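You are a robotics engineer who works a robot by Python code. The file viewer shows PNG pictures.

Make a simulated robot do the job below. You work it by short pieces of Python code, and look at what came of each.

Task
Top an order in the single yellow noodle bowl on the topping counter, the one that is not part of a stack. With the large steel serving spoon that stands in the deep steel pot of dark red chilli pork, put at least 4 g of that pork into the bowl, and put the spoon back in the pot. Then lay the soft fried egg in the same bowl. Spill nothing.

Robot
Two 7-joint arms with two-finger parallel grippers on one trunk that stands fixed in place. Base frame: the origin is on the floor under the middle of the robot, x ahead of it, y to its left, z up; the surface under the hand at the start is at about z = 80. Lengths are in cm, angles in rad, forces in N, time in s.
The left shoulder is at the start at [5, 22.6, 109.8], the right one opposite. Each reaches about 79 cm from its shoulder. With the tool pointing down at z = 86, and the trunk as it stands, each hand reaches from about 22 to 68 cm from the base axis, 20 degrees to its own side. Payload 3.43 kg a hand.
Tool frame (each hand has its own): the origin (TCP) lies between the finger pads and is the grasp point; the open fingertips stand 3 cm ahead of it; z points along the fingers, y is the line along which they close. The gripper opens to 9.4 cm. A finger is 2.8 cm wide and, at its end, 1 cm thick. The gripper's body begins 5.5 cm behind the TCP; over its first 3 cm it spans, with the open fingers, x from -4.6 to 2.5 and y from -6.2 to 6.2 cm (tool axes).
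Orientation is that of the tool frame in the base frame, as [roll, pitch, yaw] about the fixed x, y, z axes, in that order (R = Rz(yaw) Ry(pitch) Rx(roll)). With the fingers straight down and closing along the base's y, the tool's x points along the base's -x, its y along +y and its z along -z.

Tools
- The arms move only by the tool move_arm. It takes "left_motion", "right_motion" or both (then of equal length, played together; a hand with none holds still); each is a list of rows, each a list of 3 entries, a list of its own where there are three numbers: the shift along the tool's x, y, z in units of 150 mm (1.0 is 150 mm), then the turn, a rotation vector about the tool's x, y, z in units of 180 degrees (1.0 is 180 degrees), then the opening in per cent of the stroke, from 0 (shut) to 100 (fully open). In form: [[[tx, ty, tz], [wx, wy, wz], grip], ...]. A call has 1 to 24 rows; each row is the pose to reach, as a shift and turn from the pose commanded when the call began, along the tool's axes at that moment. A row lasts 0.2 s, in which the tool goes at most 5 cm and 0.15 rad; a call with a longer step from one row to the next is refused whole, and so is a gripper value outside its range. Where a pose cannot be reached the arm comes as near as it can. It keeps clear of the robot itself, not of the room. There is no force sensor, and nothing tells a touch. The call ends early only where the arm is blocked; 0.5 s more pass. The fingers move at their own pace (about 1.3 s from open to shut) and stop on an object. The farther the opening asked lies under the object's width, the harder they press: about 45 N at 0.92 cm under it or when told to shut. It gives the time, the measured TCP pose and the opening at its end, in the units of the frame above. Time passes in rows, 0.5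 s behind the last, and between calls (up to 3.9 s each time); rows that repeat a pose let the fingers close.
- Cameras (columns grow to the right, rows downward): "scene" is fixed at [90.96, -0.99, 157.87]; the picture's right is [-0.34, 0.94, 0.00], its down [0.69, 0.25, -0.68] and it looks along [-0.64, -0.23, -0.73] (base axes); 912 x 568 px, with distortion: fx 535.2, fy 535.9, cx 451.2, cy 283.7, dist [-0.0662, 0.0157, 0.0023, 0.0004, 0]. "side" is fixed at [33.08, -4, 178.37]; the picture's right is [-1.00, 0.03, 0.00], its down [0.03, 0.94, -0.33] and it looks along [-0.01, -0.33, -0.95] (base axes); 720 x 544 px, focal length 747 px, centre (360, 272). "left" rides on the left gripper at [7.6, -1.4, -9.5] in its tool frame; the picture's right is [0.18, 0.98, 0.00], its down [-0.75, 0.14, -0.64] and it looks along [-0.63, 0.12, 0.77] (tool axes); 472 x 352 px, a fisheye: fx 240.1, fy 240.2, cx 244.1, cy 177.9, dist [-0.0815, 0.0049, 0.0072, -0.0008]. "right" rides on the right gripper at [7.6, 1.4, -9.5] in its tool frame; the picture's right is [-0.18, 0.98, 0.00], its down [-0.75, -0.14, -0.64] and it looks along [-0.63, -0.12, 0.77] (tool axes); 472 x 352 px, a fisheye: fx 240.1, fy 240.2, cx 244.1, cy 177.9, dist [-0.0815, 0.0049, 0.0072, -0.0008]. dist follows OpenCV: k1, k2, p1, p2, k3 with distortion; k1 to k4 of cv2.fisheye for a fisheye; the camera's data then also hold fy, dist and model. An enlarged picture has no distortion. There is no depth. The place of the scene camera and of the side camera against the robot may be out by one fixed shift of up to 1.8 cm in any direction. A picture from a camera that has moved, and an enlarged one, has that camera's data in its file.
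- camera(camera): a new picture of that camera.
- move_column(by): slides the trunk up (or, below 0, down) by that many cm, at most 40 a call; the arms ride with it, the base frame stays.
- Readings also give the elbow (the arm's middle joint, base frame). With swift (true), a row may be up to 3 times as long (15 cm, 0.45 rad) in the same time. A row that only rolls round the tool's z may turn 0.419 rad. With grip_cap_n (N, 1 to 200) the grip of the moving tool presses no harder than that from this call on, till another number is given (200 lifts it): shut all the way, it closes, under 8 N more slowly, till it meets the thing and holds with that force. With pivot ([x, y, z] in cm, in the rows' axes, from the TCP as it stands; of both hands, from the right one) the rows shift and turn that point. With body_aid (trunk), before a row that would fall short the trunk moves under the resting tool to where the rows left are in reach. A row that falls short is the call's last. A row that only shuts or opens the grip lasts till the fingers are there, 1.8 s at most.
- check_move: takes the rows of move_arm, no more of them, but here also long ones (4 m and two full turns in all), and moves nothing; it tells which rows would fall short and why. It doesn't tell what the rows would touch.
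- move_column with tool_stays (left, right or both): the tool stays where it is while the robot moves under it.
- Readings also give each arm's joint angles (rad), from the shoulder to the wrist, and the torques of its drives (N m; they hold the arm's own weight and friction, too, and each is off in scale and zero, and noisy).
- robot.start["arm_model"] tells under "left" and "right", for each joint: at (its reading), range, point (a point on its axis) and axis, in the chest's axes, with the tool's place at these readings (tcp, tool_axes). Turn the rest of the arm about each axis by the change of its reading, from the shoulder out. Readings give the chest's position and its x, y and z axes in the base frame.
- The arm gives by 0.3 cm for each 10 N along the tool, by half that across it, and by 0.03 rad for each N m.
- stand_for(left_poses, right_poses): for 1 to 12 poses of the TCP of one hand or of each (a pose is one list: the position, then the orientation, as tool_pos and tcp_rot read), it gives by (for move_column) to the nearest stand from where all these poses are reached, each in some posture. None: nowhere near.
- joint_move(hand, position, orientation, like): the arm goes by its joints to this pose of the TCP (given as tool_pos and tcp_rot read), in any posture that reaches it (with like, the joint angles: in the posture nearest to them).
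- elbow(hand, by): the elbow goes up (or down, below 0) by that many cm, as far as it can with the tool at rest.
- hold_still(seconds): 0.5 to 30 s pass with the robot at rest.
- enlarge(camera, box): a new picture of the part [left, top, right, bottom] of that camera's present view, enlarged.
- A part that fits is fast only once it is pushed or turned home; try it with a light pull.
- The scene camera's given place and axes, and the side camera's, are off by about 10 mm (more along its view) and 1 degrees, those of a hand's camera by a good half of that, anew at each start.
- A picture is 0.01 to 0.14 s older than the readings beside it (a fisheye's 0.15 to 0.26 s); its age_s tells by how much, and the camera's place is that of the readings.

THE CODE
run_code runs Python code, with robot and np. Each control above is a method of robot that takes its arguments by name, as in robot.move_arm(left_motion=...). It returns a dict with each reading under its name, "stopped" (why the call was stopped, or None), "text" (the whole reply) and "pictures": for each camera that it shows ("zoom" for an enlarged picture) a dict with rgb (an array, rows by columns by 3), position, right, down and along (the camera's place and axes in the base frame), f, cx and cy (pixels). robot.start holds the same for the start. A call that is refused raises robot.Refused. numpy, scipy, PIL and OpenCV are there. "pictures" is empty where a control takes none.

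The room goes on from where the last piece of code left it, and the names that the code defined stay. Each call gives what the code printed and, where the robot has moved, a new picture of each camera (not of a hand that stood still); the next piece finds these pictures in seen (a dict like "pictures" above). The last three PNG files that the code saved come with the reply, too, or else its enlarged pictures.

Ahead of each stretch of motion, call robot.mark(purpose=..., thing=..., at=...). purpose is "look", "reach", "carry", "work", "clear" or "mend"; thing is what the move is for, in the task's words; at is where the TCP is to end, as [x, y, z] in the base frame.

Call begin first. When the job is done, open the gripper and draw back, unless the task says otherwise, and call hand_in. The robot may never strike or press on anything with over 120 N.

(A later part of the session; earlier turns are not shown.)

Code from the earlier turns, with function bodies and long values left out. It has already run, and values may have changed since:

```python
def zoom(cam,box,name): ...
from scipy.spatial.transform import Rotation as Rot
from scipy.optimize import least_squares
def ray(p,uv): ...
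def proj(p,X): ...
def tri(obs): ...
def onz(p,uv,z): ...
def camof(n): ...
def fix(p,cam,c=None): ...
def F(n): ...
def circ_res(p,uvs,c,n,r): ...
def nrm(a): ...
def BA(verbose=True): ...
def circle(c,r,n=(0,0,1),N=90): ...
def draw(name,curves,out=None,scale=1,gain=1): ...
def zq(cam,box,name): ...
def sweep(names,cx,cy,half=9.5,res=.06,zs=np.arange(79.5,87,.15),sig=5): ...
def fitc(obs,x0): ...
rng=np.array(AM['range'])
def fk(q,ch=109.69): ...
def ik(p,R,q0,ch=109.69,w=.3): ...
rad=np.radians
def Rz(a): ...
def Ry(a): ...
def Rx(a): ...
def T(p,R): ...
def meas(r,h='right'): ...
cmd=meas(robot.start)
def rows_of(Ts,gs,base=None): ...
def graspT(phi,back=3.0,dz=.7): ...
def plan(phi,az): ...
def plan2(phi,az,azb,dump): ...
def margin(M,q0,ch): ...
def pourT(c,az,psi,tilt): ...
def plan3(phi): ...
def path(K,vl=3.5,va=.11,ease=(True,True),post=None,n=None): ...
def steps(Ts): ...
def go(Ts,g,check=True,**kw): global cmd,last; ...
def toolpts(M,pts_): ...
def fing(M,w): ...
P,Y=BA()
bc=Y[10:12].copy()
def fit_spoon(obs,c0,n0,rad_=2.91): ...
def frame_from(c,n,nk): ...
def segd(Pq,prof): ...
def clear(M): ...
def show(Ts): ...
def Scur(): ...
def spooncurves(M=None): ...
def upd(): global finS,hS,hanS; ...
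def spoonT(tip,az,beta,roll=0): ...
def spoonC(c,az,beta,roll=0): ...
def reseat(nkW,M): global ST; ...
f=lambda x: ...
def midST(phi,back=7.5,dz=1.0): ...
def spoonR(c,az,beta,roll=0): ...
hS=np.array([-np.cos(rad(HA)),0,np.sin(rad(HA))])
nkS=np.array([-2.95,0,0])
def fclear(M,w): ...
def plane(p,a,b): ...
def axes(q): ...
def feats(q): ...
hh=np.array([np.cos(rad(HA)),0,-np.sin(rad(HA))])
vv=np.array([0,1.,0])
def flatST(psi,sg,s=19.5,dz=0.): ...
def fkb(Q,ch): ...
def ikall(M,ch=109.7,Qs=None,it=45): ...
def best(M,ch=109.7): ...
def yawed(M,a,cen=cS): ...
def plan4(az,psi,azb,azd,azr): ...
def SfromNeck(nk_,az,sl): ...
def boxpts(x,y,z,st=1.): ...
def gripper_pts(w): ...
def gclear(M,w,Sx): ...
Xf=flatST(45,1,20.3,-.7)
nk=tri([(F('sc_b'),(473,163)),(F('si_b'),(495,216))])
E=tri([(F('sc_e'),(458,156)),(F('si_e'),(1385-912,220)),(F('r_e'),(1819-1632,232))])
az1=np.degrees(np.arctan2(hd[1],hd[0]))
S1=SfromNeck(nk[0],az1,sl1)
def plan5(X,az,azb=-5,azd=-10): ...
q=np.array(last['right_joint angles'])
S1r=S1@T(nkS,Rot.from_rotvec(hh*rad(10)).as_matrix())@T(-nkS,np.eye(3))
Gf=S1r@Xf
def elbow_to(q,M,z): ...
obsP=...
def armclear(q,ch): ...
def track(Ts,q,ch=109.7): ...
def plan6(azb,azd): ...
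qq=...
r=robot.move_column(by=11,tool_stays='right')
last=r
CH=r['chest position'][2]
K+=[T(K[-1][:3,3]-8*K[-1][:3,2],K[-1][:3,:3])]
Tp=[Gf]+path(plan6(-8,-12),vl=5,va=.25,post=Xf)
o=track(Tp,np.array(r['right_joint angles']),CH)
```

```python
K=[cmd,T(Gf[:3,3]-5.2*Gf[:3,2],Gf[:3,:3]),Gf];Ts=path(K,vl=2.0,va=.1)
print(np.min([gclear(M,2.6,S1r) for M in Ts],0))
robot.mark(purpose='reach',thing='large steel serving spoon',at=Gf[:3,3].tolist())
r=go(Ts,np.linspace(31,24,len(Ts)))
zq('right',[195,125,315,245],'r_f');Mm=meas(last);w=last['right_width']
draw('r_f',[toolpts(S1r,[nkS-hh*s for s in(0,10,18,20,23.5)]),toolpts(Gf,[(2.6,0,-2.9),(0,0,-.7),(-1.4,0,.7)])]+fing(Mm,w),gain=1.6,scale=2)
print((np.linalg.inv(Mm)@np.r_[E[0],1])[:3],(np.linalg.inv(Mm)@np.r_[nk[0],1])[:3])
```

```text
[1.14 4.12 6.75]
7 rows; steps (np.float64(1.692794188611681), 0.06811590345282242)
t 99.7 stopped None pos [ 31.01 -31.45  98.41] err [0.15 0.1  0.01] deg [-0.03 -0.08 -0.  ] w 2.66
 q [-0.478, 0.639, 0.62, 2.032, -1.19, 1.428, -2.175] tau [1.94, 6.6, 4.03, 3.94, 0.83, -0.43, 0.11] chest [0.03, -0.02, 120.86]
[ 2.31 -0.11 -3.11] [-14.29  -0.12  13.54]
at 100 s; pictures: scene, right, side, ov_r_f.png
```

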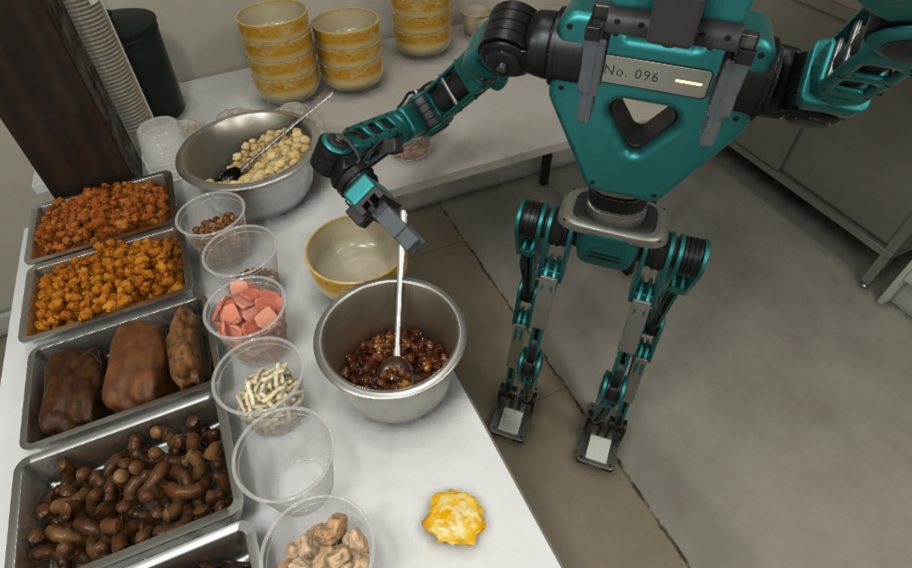

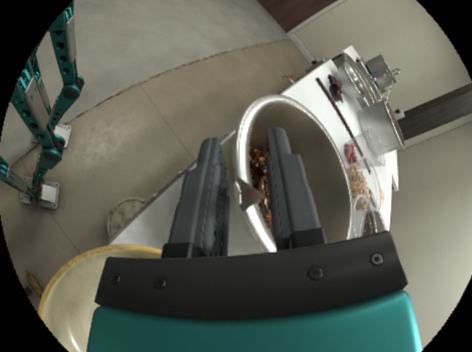

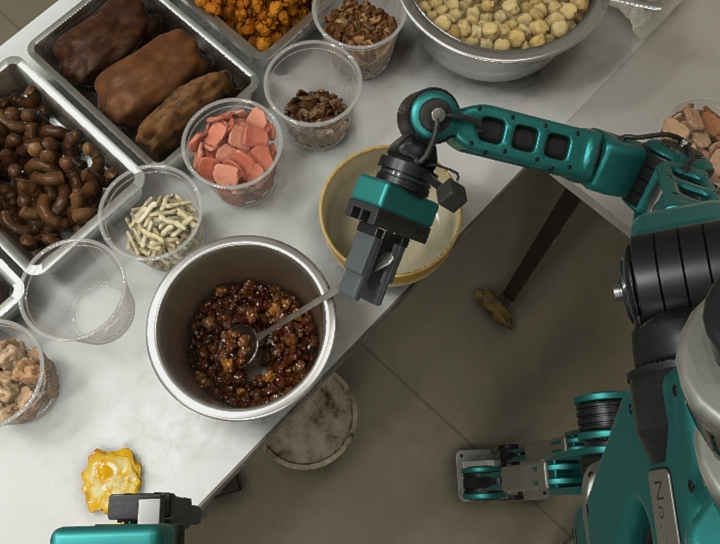

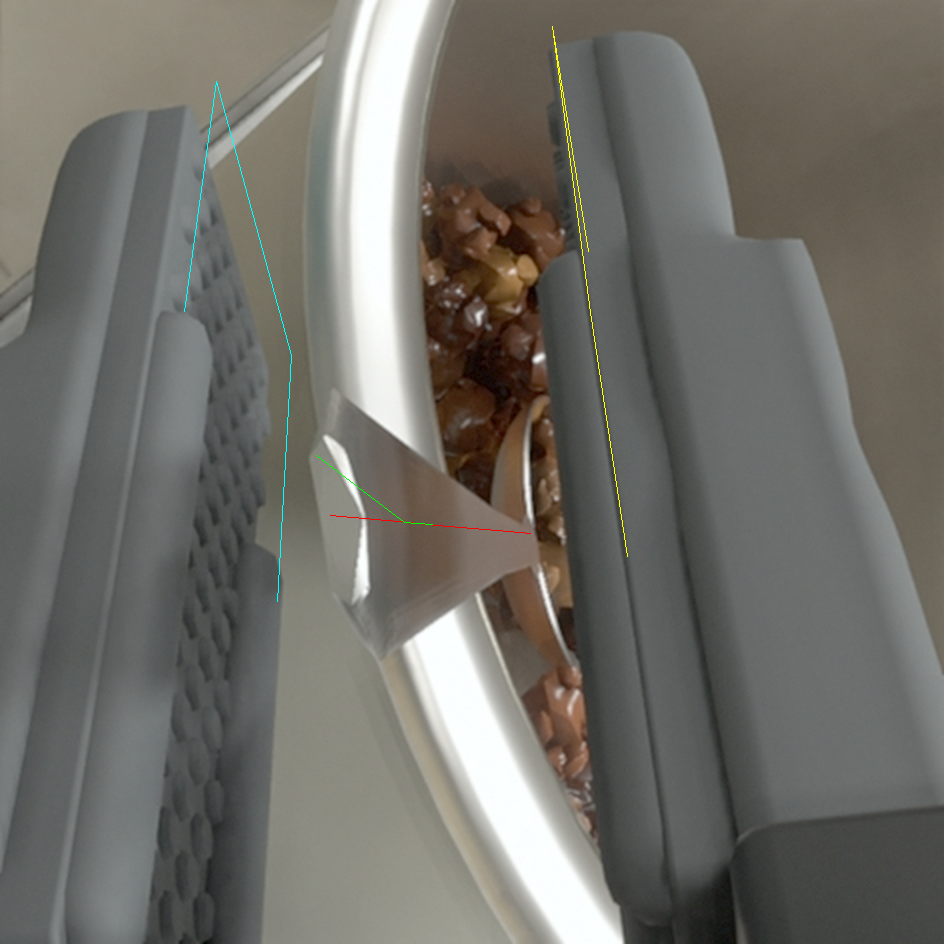

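```python
r=go([cmd.copy()]*4,[15,8,0,0],check=False)
zq('right',[195,125,315,245],'r_f');zq('side',[205,310,275,380],'si_b');zq('scene',[365,340,425,395],'sc_b')
cs=[circle(S1r[:3,3],2.98,S1r[:3,2]),toolpts(S1r,[nkS,nkS+hS*23.53])]
draw('r_f',cs,gain=1.6,scale=1.5);draw('si_b',cs,gain=1.4);draw('sc_b',cs,gain=1.4)
```

```text
4 rows; steps (np.float64(0.0), 0.0)
t 101.7 stopped None pos [ 31.01 -31.46  98.39] err [ 0.15  0.09 -0.01] deg [-0.03 -0.08 -0.  ] w 0.65
 q [-0.48, 0.639, 0.62, 2.032, -1.19, 1.428, -2.175] tau [1.58, 6.61, 4.22, 3.89, 0.88, -0.31, 0.03] chest [0.04, -0.02, 120.86]
at 102 s; pictures: scene, right, side, ov_r_f.png, ov_si_b.png, ov_sc_b.png
```

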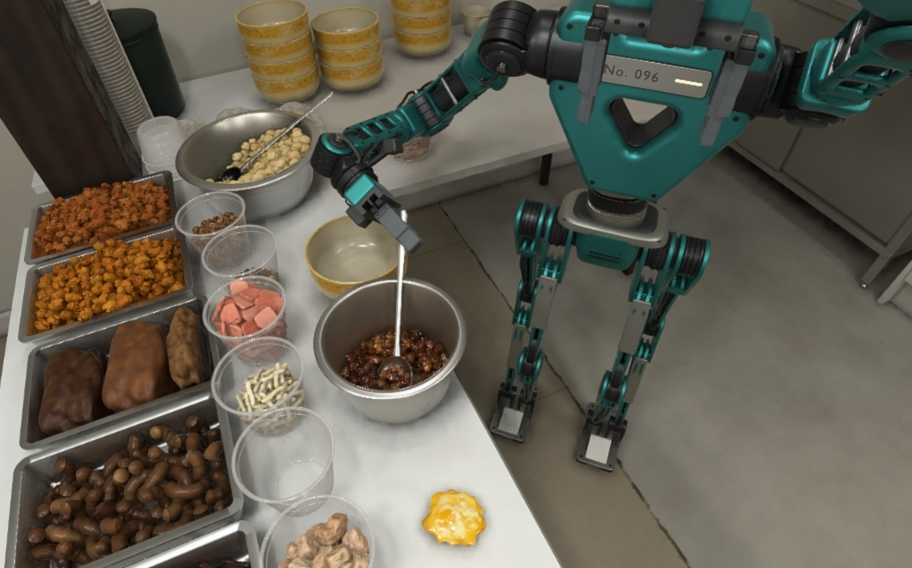

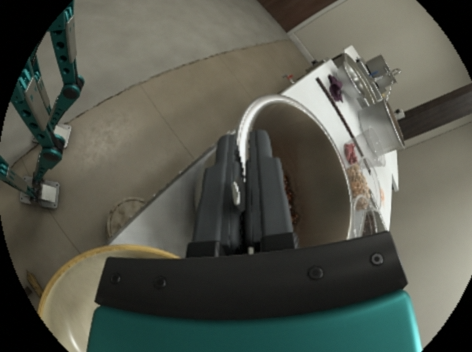

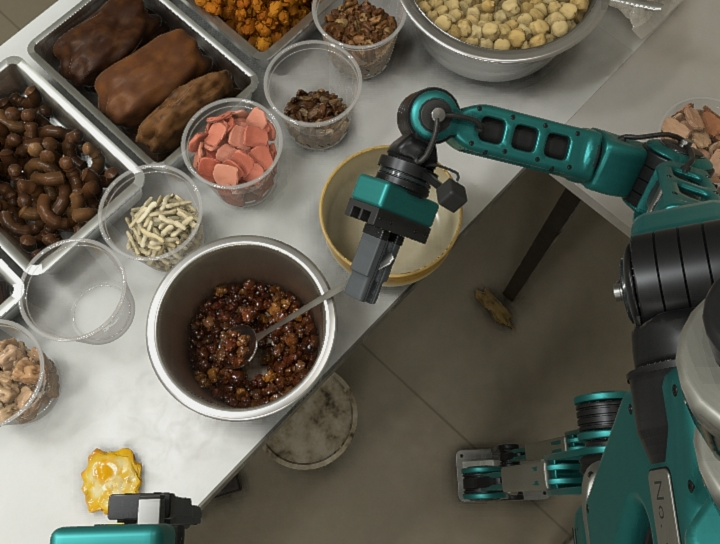

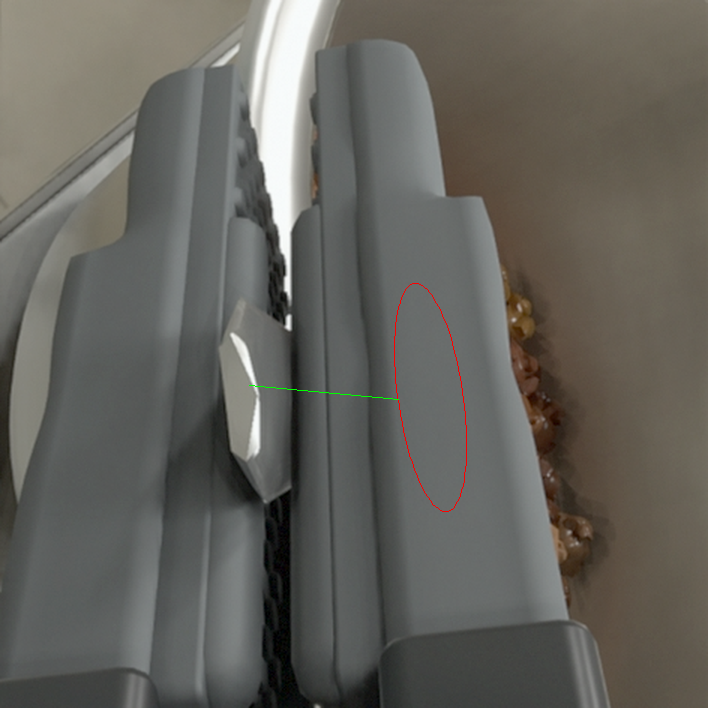

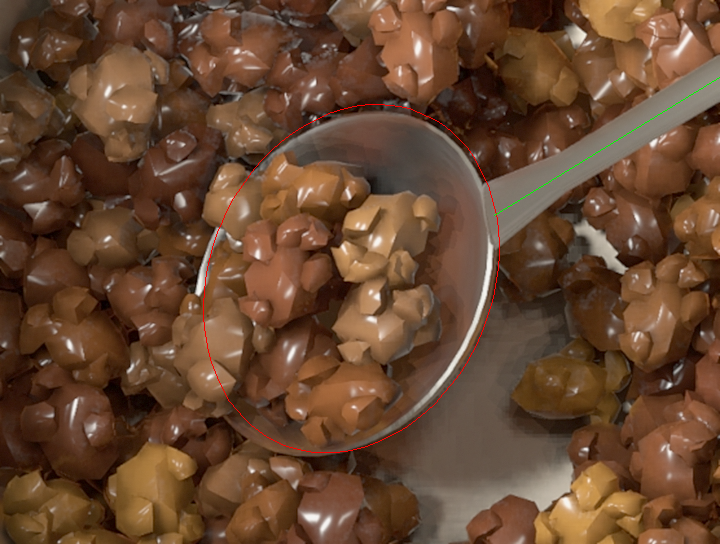

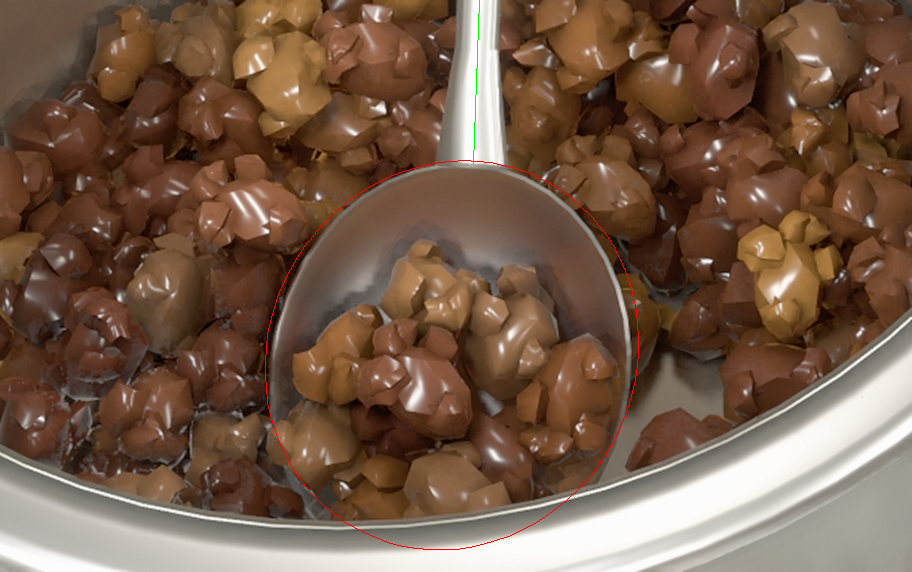

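```python
ST=np.linalg.inv(S1r)@meas(last);finS=toolpts(ST,[(x,y,3) for x in(-1.4,0,1.4) for y in(-1.4,1.4)])
S=Scur();print(Rot.from_matrix(S[:3,:3]).as_euler('ZYX',degrees=True))
K=[S,spoonC((48.6,-26.4,85.6),17,23.5,7),spoonC((49.3,-26.2,88),16.5,15.5,2),spoonC((49,-26.4,91),15.5,6),spoonC((48,-27.2,94),14,1)]
Ts=path(K,vl=1.2,va=.06,post=ST);show(Ts)
assert min(clear(M)[0][1] for M in Ts[2:])>.8
robot.mark(purpose='carry',thing='chilli pork in the spoon',at=Ts[-1][:3,3].tolist())
r=go(Ts,0)
zq('scene',[340,285,440,385],'sc_a');zq('side',[180,275,290,375],'si_a')
for n in['sc_a','si_a']: draw(n,spooncurves(),gain=1.3)
```

```text
[14.88 24.59  8.47]
tip [ 50.64 -25.93  83.54] ypr [16. 24.  8.] clear [2.67 0.4  4.14] low 83.1 tcp [ 31.11 -31.64  98.67]
tip [ 51.07 -25.66  84.25] ypr [17. 24.  7.] clear [3.37 1.07 4.27] low 83.8 tcp [ 31.47 -31.77  99.14]
tip [ 51.46 -25.53  85.17] ypr [17. 22.  6.] clear [3.4  1.58 4.51] low 84.7 tcp [ 31.4  -31.58  99.46]
tip [ 51.8  -25.45  86.1 ] ypr [17. 19.  4.] clear [3.22 1.67 4.56] low 85.5 tcp [ 30.99 -31.45  99.3 ]
tip [ 51.98 -25.4   87.09] ypr [17. 16.  2.] clear [3.2  1.64 4.67] low 86.4 tcp [ 30.43 -31.43  99.03]
tip [ 51.99 -25.42  88.17] ypr [16. 13.  1.] clear [3.38 1.64 4.96] low 87.4 tcp [ 29.8  -31.47  98.86]
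tip [ 51.93 -25.5   89.34] ypr [16.  9.  0.] clear [3.65 1.67 5.29] low 88.4 tcp [ 29.11 -31.5   98.63]
tip [ 51.81 -25.61  90.5 ] ypr [16.  6.  0.] clear [3.99 1.85 5.7 ] low 89.4 tcp [ 28.51 -31.53  98.58]
tip [ 51.62 -25.78  91.62] ypr [15.  4. -0.] clear [4.41 2.22 6.21] low 90.4 tcp [ 28.   -31.6   98.79]
tip [ 51.29 -26.08  92.73] ypr [15.  2. -0.] clear [4.99 2.67 6.88] low 91.5 tcp [ 27.41 -31.74  99.14]
tip [ 50.98 -26.36  93.56] ypr [14.  1. -0.] clear [5.48 3.07 7.47] low 92.2 tcp [ 26.95 -31.87  99.51]
tip [ 50.82 -26.5   93.95] ypr [14.  1. -0.] clear [5.73 3.29 7.77] low 92.6 tcp [ 26.74 -31.94  99.73]
12 rows; steps (np.float64(0.7272003228628807), 0.06161821783106998)
t 104.7 stopped None pos [ 26.83 -31.86  99.72] err [ 0.09  0.08 -0.01] deg [-0.07 -0.07 -0.04] w 0.64
 q [-0.564, 0.403, 0.799, 2.101, -1.107, 1.508, -2.637] tau [-0.44, 4.98, 3.61, 4.52, 1.25, -0.43, -0.07] chest [0.04, -0.02, 120.86]
at 105 s; pictures: scene, right, side, ov_sc_a.png, ov_si_a.png
```

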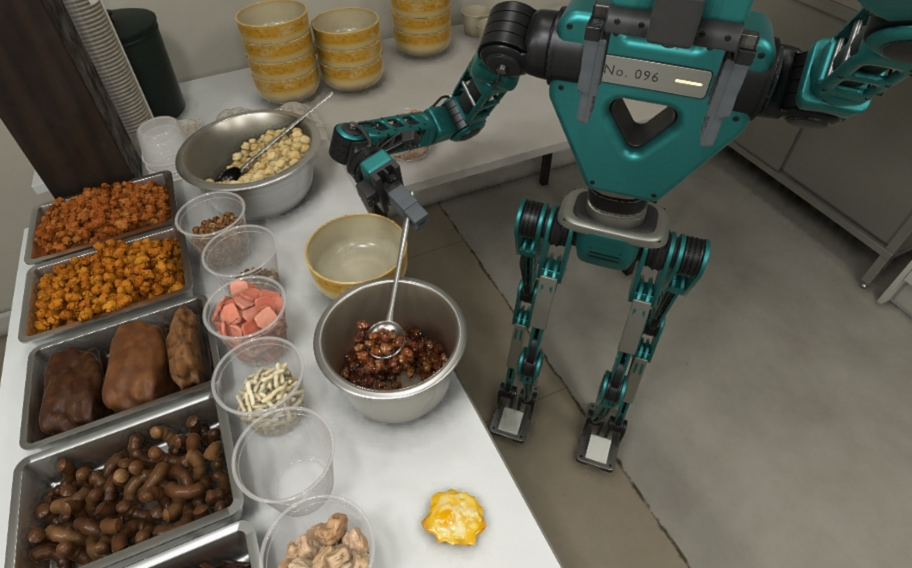

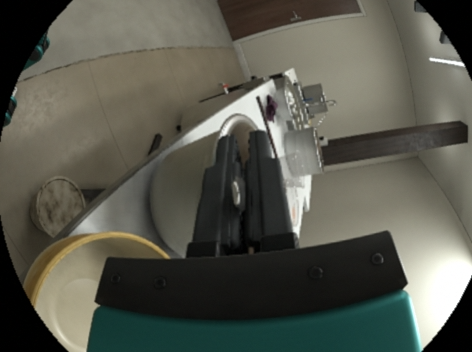

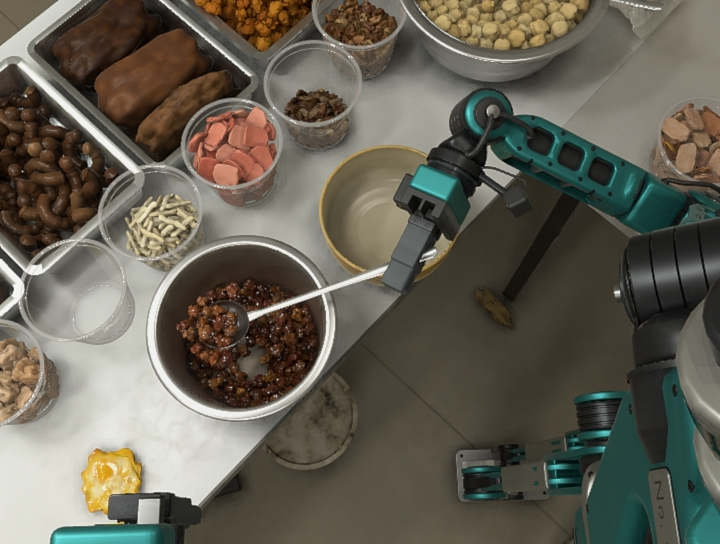

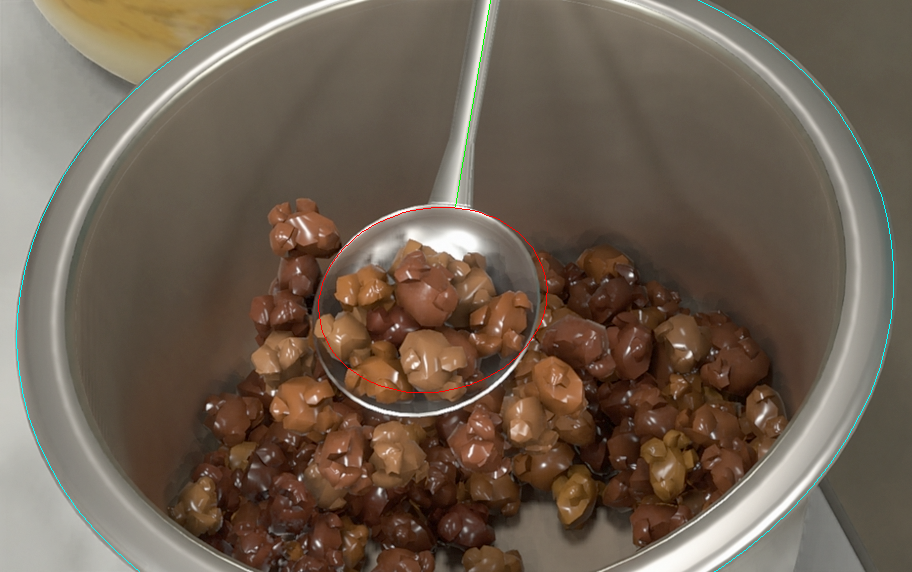

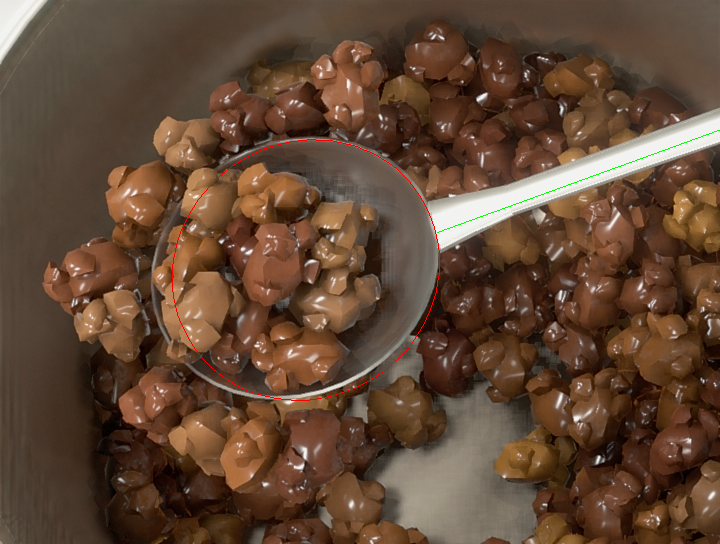

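```python
for a,b in [((302,228),(348,80)),((282,312),(238,110)),((280,355),(188,140)),((305,405),(137,195)),((342,460),(90,275)),((397,450),(112,322)),((476,437),(158,402)),((525,420),(205,440)),((557,383),(250,450)),((578,342),(315,455)),((425,292),(272,262))]:
    X,e=tri([(F('sc_a'),a),(F('si_a'),b)]);print(X,e[0].round(2),(np.linalg.inv(meas(last)@np.linalg.inv(ST))@np.r_[X,1])[:3])
zq('left',[105,10,165,70],'l_a');zq('scene',[340,300,430,380],'sc_b');zq('side',[170,285,265,370],'si_b')
draw('l_a',spooncurves(),gain=1.3,scale=2);draw('sc_b',[],gain=1.3);draw('si_b',[],gain=1.3)
```

```text
[ 47.27 -31.35  94.07] 0.04 [-1.83 -3.88  0.02]
[ 49.72 -30.77  93.81] 0.09 [ 0.69 -3.9  -0.2 ]
[ 50.84 -30.22  93.65] 0.04 [ 1.92 -3.64 -0.34]
[ 51.94 -29.    93.54] 0.06 [ 3.28 -2.72 -0.43]
[ 52.98 -27.38  93.33] 0.04 [ 4.68 -1.39 -0.62]
[ 52.38 -26.19  93.58] 0.02 [ 4.39 -0.1  -0.37]
[ 51.34 -24.46  93.55] 0.05 [ 3.79  1.84 -0.41]
[ 50.33 -23.61  93.34] 0.03 [ 3.02  2.9  -0.63]
[ 49.27 -23.23  93.73] 0.02 [ 2.07  3.53 -0.26]
[ 47.89 -23.17  93.68] 0.07 [ 0.75  3.92 -0.33]
[ 48.66 -27.04  95.01] 0.03 [ 0.54 -0.03  1.  ]
at 109 s; pictures: ov_l_a.png, ov_sc_b.png, ov_si_b.png
```

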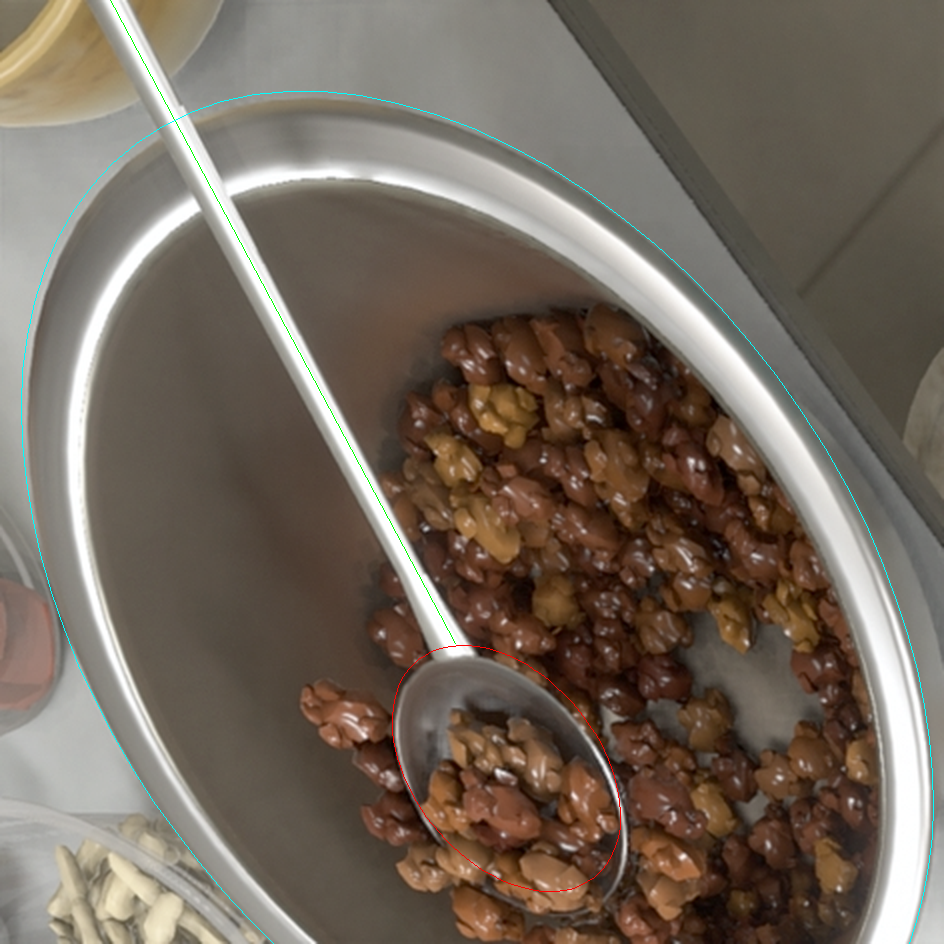

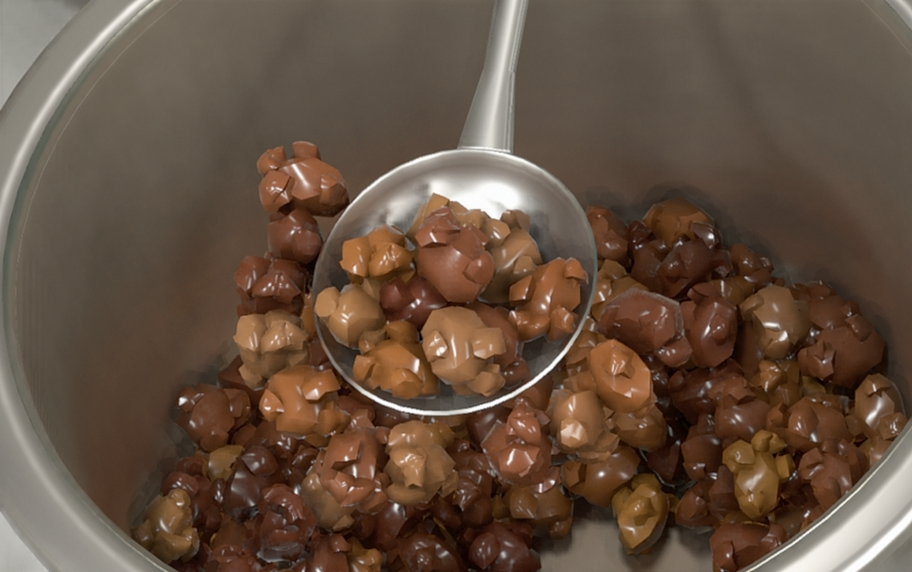

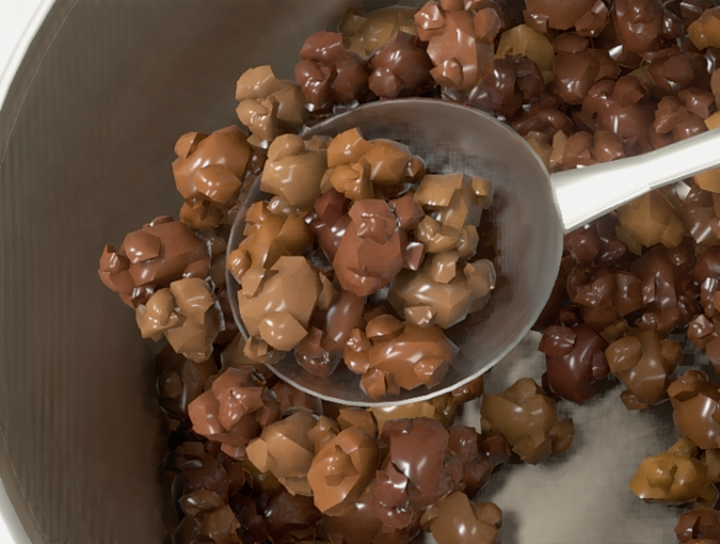

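```python
d=np.array([.78,.62,.35]);Ts=[]
for a in[.7,-.7,.7,-.6,0]:
    M=cmd.copy();M[:3,3]+=d*a;Ts.append(M)
robot.mark(purpose='work',thing='shake loose pork off the spoon over the pot',at=cmd[:3,3].tolist())
r=go(Ts,0)
zq('left',[105,15,165,75],'l_a');zq('scene',[340,300,430,380],'sc_b');zq('side',[170,285,265,370],'si_b')
draw('l_a',spooncurves(),gain=1.3,scale=1.5);draw('sc_b',[],gain=1.3);draw('si_b',[],gain=1.3)
```

```text
5 rows; steps (np.float64(1.4785087081245107), 0.0)
t 110.5 stopped None pos [ 26.77 -31.73  99.62] err [ 0.03  0.21 -0.11] deg [-0.05  0.06  0.05] w 0.64
 q [-0.564, 0.4, 0.796, 2.101, -1.108, 1.51, -2.637] tau [0.41, 5.41, 3.65, 4.63, 1.17, -0.55, 0.01] chest [0.03, -0.03, 120.86]
at 111 s; pictures: scene, side, ov_l_a.png, ov_sc_b.png, ov_si_b.png
```

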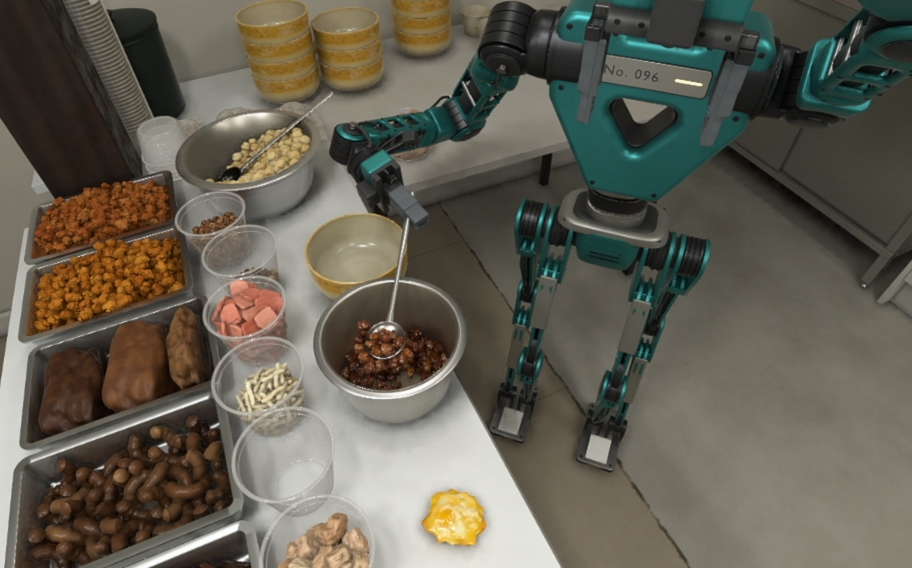

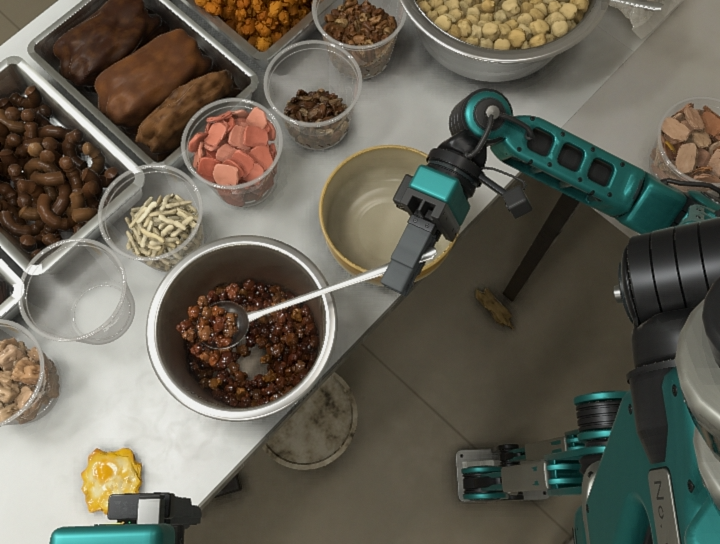

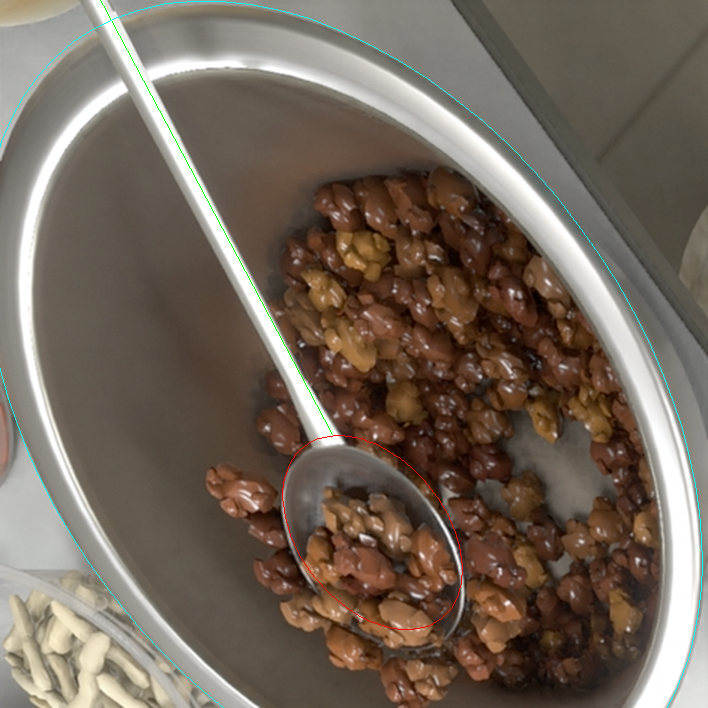

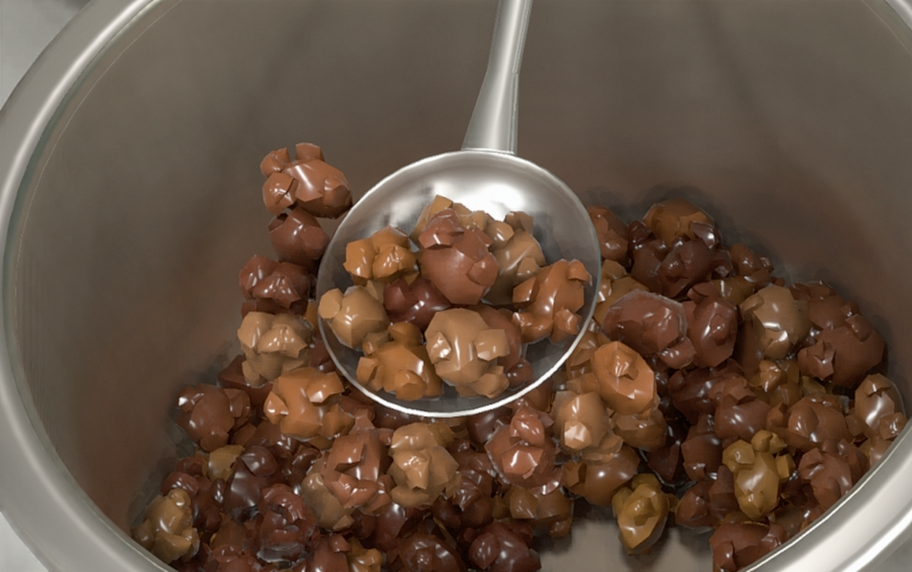

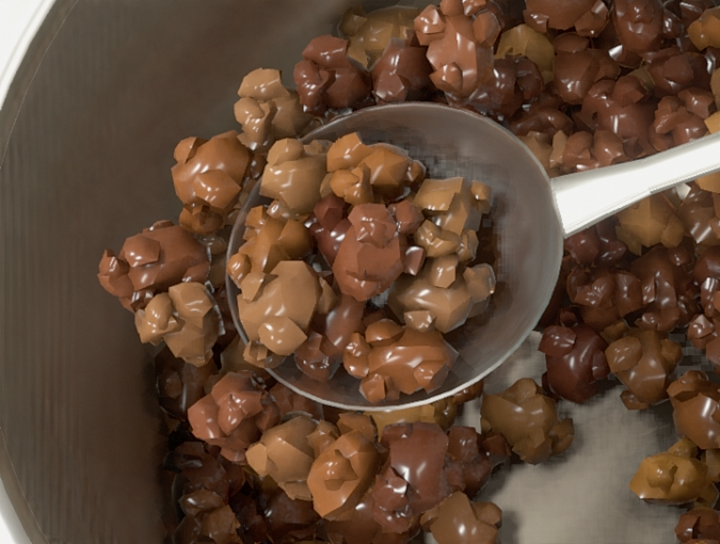

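```python
K=[Scur(),spoonC((45.6,-29.2,97.2),11,1),spoonC((41.5,-32.6,97.9),7,1),spoonC((35.5,-37.4,97.6),1,1),spoonC((30.8,-41.1,95.8),-4,2),spoonC((bc[0]+.3,bc[1]+.1,92.6),-7,5)]
Ts=path(K,vl=1.6,va=.06,post=ST);show(Ts[::2])
o=track(Ts,np.array(last['right_joint angles']),CH);print(np.min([armclear(a[0],CH) for a in o],0),o[-1])
far=spoonC((0,0,0),0,0)
print(np.min([gclear(M,.6,far) for M in Ts],0))
assert np.min([armclear(a[0],CH) for a in o])>3.5
robot.mark(purpose='carry',thing='chilli pork to the yellow noodle bowl',at=Ts[-1][:3,3].tolist())
r=go(Ts,0)
zq('scene',[290,185,440,315],'sc_a');zq('side',[305,135,475,300],'si_a')
for n in['sc_a','si_a']: draw(n,spooncurves()[:2]+[circle([*bc,Y[12]],Y[13])],gain=1.2)
```

```text
tip [ 50.58 -26.72  94.49] ypr [14.  1. -0.] clear [6.11 3.72 8.32] low 93.1 tcp [ 26.46 -32.01 100.27]
tip [ 49.15 -28.02  96.69] ypr [12.  1. -0.] clear [ 7.18  5.33 10.97] low 95.3 tcp [ 24.87 -32.53 102.47]
tip [ 47.06 -29.89  97.54] ypr [10.  1.  0.] clear [ 5.91  5.39 12.64] low 96.2 tcp [ 22.62 -33.45 103.32]
tip [ 44.57 -32.09  97.85] ypr [7. 1. 0.] clear [ 4.3   4.72 12.88] low 96.5 tcp [ 20.   -34.63 103.63]
tip [ 42.12 -34.2   97.8 ] ypr [ 5.  1. -0.] clear [ 3.39  4.84 12.9 ] low 96.5 tcp [ 17.47 -35.7  103.58]
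tip [ 39.65 -36.29  97.65] ypr [ 2.  1. -0.] clear [ 3.63  6.12 12.98] low 96.3 tcp [ 14.96 -36.73 103.43]
tip [ 37.21 -38.36  97.33] ypr [-0.  1.  0.] clear [ 4.68  8.25 13.14] low 96.0 tcp [ 12.54 -37.7  103.14]
tip [ 34.79 -40.39  96.33] ypr [-3.  2. -0.] clear [ 6.16  9.14 13.13] low 95.0 tcp [ 10.23 -38.62 102.38]
tip [ 32.67 -42.16  94.86] ypr [-5.  3.  0.] clear [ 6.96  8.31 13.07] low 93.6 tcp [  8.31 -39.45 101.35]
tip [ 31.06 -43.51  92.81] ypr [-7.  5.  0.] clear [ 6.9   6.35 12.82] low 91.6 tcp [  7.01 -40.13 100.11]
[ 7.1  13.5  15.59 11.38] (array([-0.92,  0.02,  1.38,  1.99, -0.89,  1.83, -2.82]), np.float64(0.0016401267599075566), array([-18.98, -25.06, 102.27]))
[102.8    8.35   7.68]
20 rows; steps (np.float64(1.505580812110905), 0.024375546035254776)
t 115.2 stopped None pos [  6.78 -40.17  99.83] err [-0.    0.09 -0.  ] deg [ 0.15 -0.08 -0.09] w 0.64
 q [-0.929, 0.014, 1.381, 1.995, -0.887, 1.82, -2.829] tau [-7.68, 2.53, 4.51, 2.96, 1.31, -0.07, -0.13] chest [-0.02, 0.07, 120.85]
at 115 s; pictures: scene, right, side, ov_sc_a.png, ov_si_a.png
```

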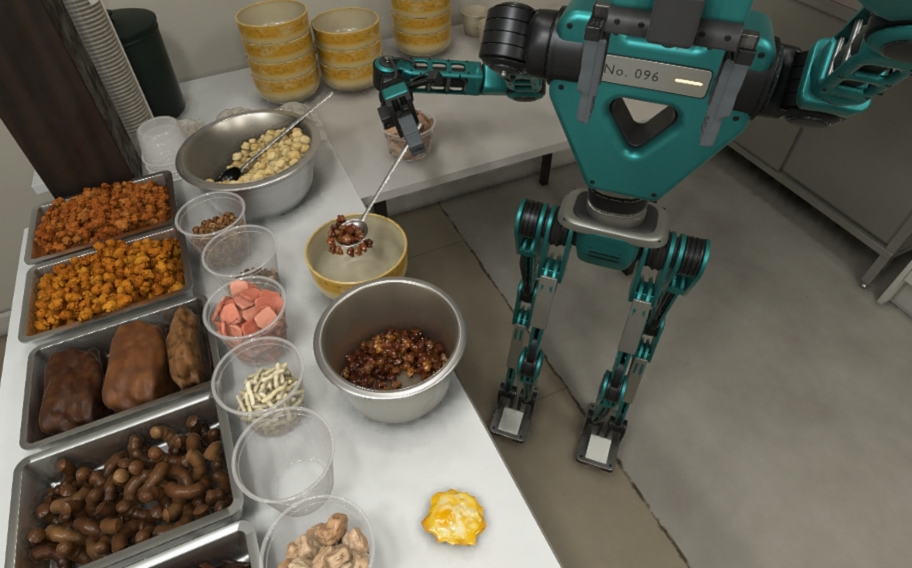

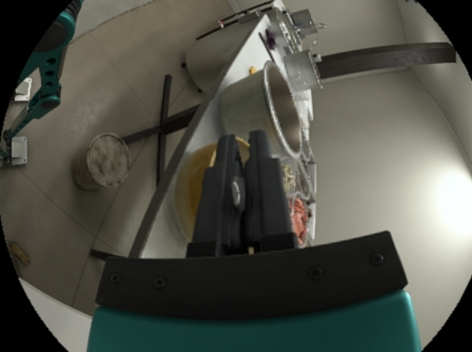

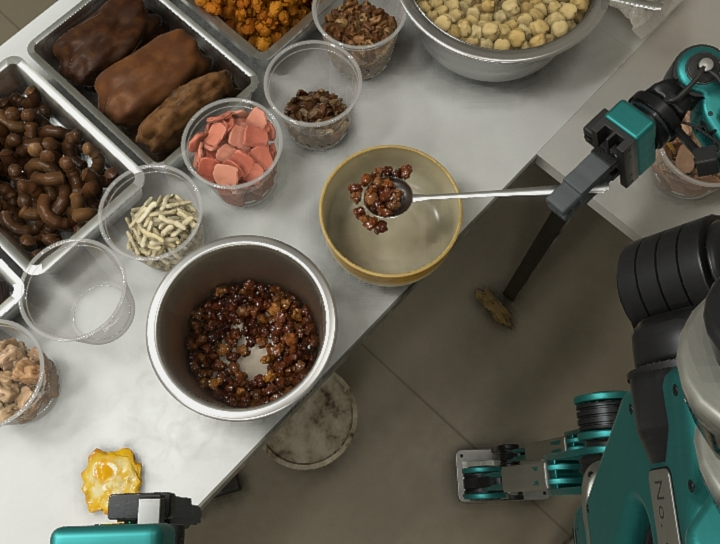

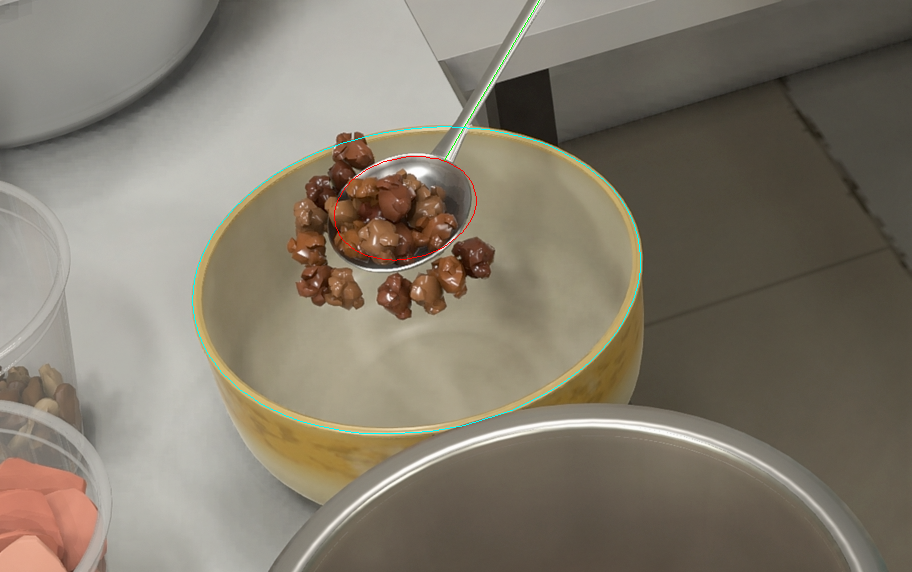

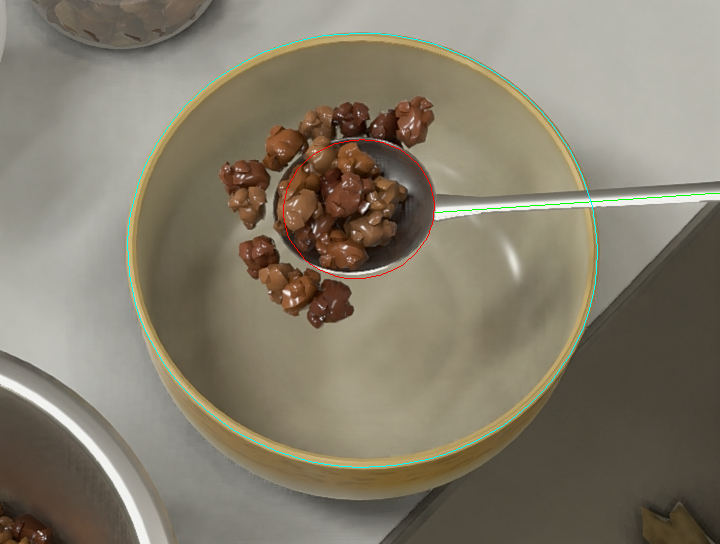

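```python
K=[Scur()]+[spoonT((bc[0]+dx,bc[1],z),a,b) for dx,z,a,b in [(2.3,89.3,-7,18),(1.0,87.2,-8,36),(0,86,-9,60),(-.8,85.7,-11,86)]]
Ts=path(K,vl=1.5,va=.095,post=ST);show(Ts[::2])
o=track(Ts,np.array(last['right_joint angles']),CH);print(np.min([armclear(a[0],CH) for a in o],0),o[-1])
assert np.min([armclear(a[0],CH) for a in o])>3.5 and min(clear(M)[0].min() for M in Ts)>2.5
robot.mark(purpose='work',thing='tip the chilli pork into the yellow noodle bowl',at=Ts[-1][:3,3].tolist())
r=go(Ts,0)
zq('scene',[290,185,440,315],'sc_a');zq('side',[305,135,475,300],'si_a')
for n in['sc_a','si_a']: draw(n,spooncurves()[:2]+[circle([*bc,Y[12]],Y[13])],gain=1.2)
```

```text
tip [ 30.62 -43.71  91.83] ypr [-7.  7. -0.] clear [ 6.78  5.7  12.87] low 90.8 tcp [  6.9  -40.24 100.1 ]
tip [ 29.93 -43.5   89.63] ypr [-7. 16. -0.] clear [ 6.1   4.97 13.42] low 88.9 tcp [  7.85 -40.24 101.68]
tip [ 29.09 -43.49  88.11] ypr [-7. 27.  0.] clear [ 5.64  4.88 14.39] low 87.8 tcp [  9.63 -40.42 104.09]
tip [ 28.45 -43.49  87.15] ypr [-8. 38.  0.] clear [ 5.5   5.2  15.47] low 87.0 tcp [ 12.29 -40.65 106.49]
tip [ 28.04 -43.49  86.53] ypr [-8. 48.  0.] clear [ 5.53  5.78 16.68] low 86.5 tcp [ 15.72 -41.1  108.57]
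tip [ 27.59 -43.5   86.11] ypr [-9. 59.  0.] clear [ 5.11  6.28 18.01] low 86.1 tcp [ 19.53 -41.68 110.09]
tip [ 27.18 -43.5   85.88] ypr [-10.  70.   0.] clear [ 4.88  6.9  19.39] low 85.9 tcp [ 23.66 -42.35 110.97]
tip [ 26.9  -43.5   85.77] ypr [-10.  80.   0.] clear [ 4.77  7.67 18.76] low 85.8 tcp [ 28.01 -43.16 111.11]
tip [ 26.78 -43.5   85.79] ypr [-11.  86.  -0.] clear [ 4.79  8.12 17.79] low 85.8 tcp [ 30.42 -43.65 110.89]
[ 9.71 14.63 15.95 16.29] (array([-0.95,  1.37,  1.17,  1.66, -0.84,  1.79, -1.2 ]), np.float64(2.2227365411179792e-05), array([  2.06, -52.71, 117.81]))
17 rows; steps (np.float64(2.2301792813460946), 0.09321736578877277)
t 119.3 stopped None pos [ 30.61 -43.41 110.84] err [ 0.19  0.24 -0.05] deg [-0.34 -0.16 -0.32] w 0.66
 q [-0.843, 1.363, 1.089, 1.672, -0.862, 1.801, -1.18] tau [3.57, 7.35, 6.25, -0.27, 0.73, -0.05, 0.11] chest [-0.02, 0.06, 120.85]
at 119 s; pictures: scene, right, side, ov_sc_a.png, ov_si_a.png
```

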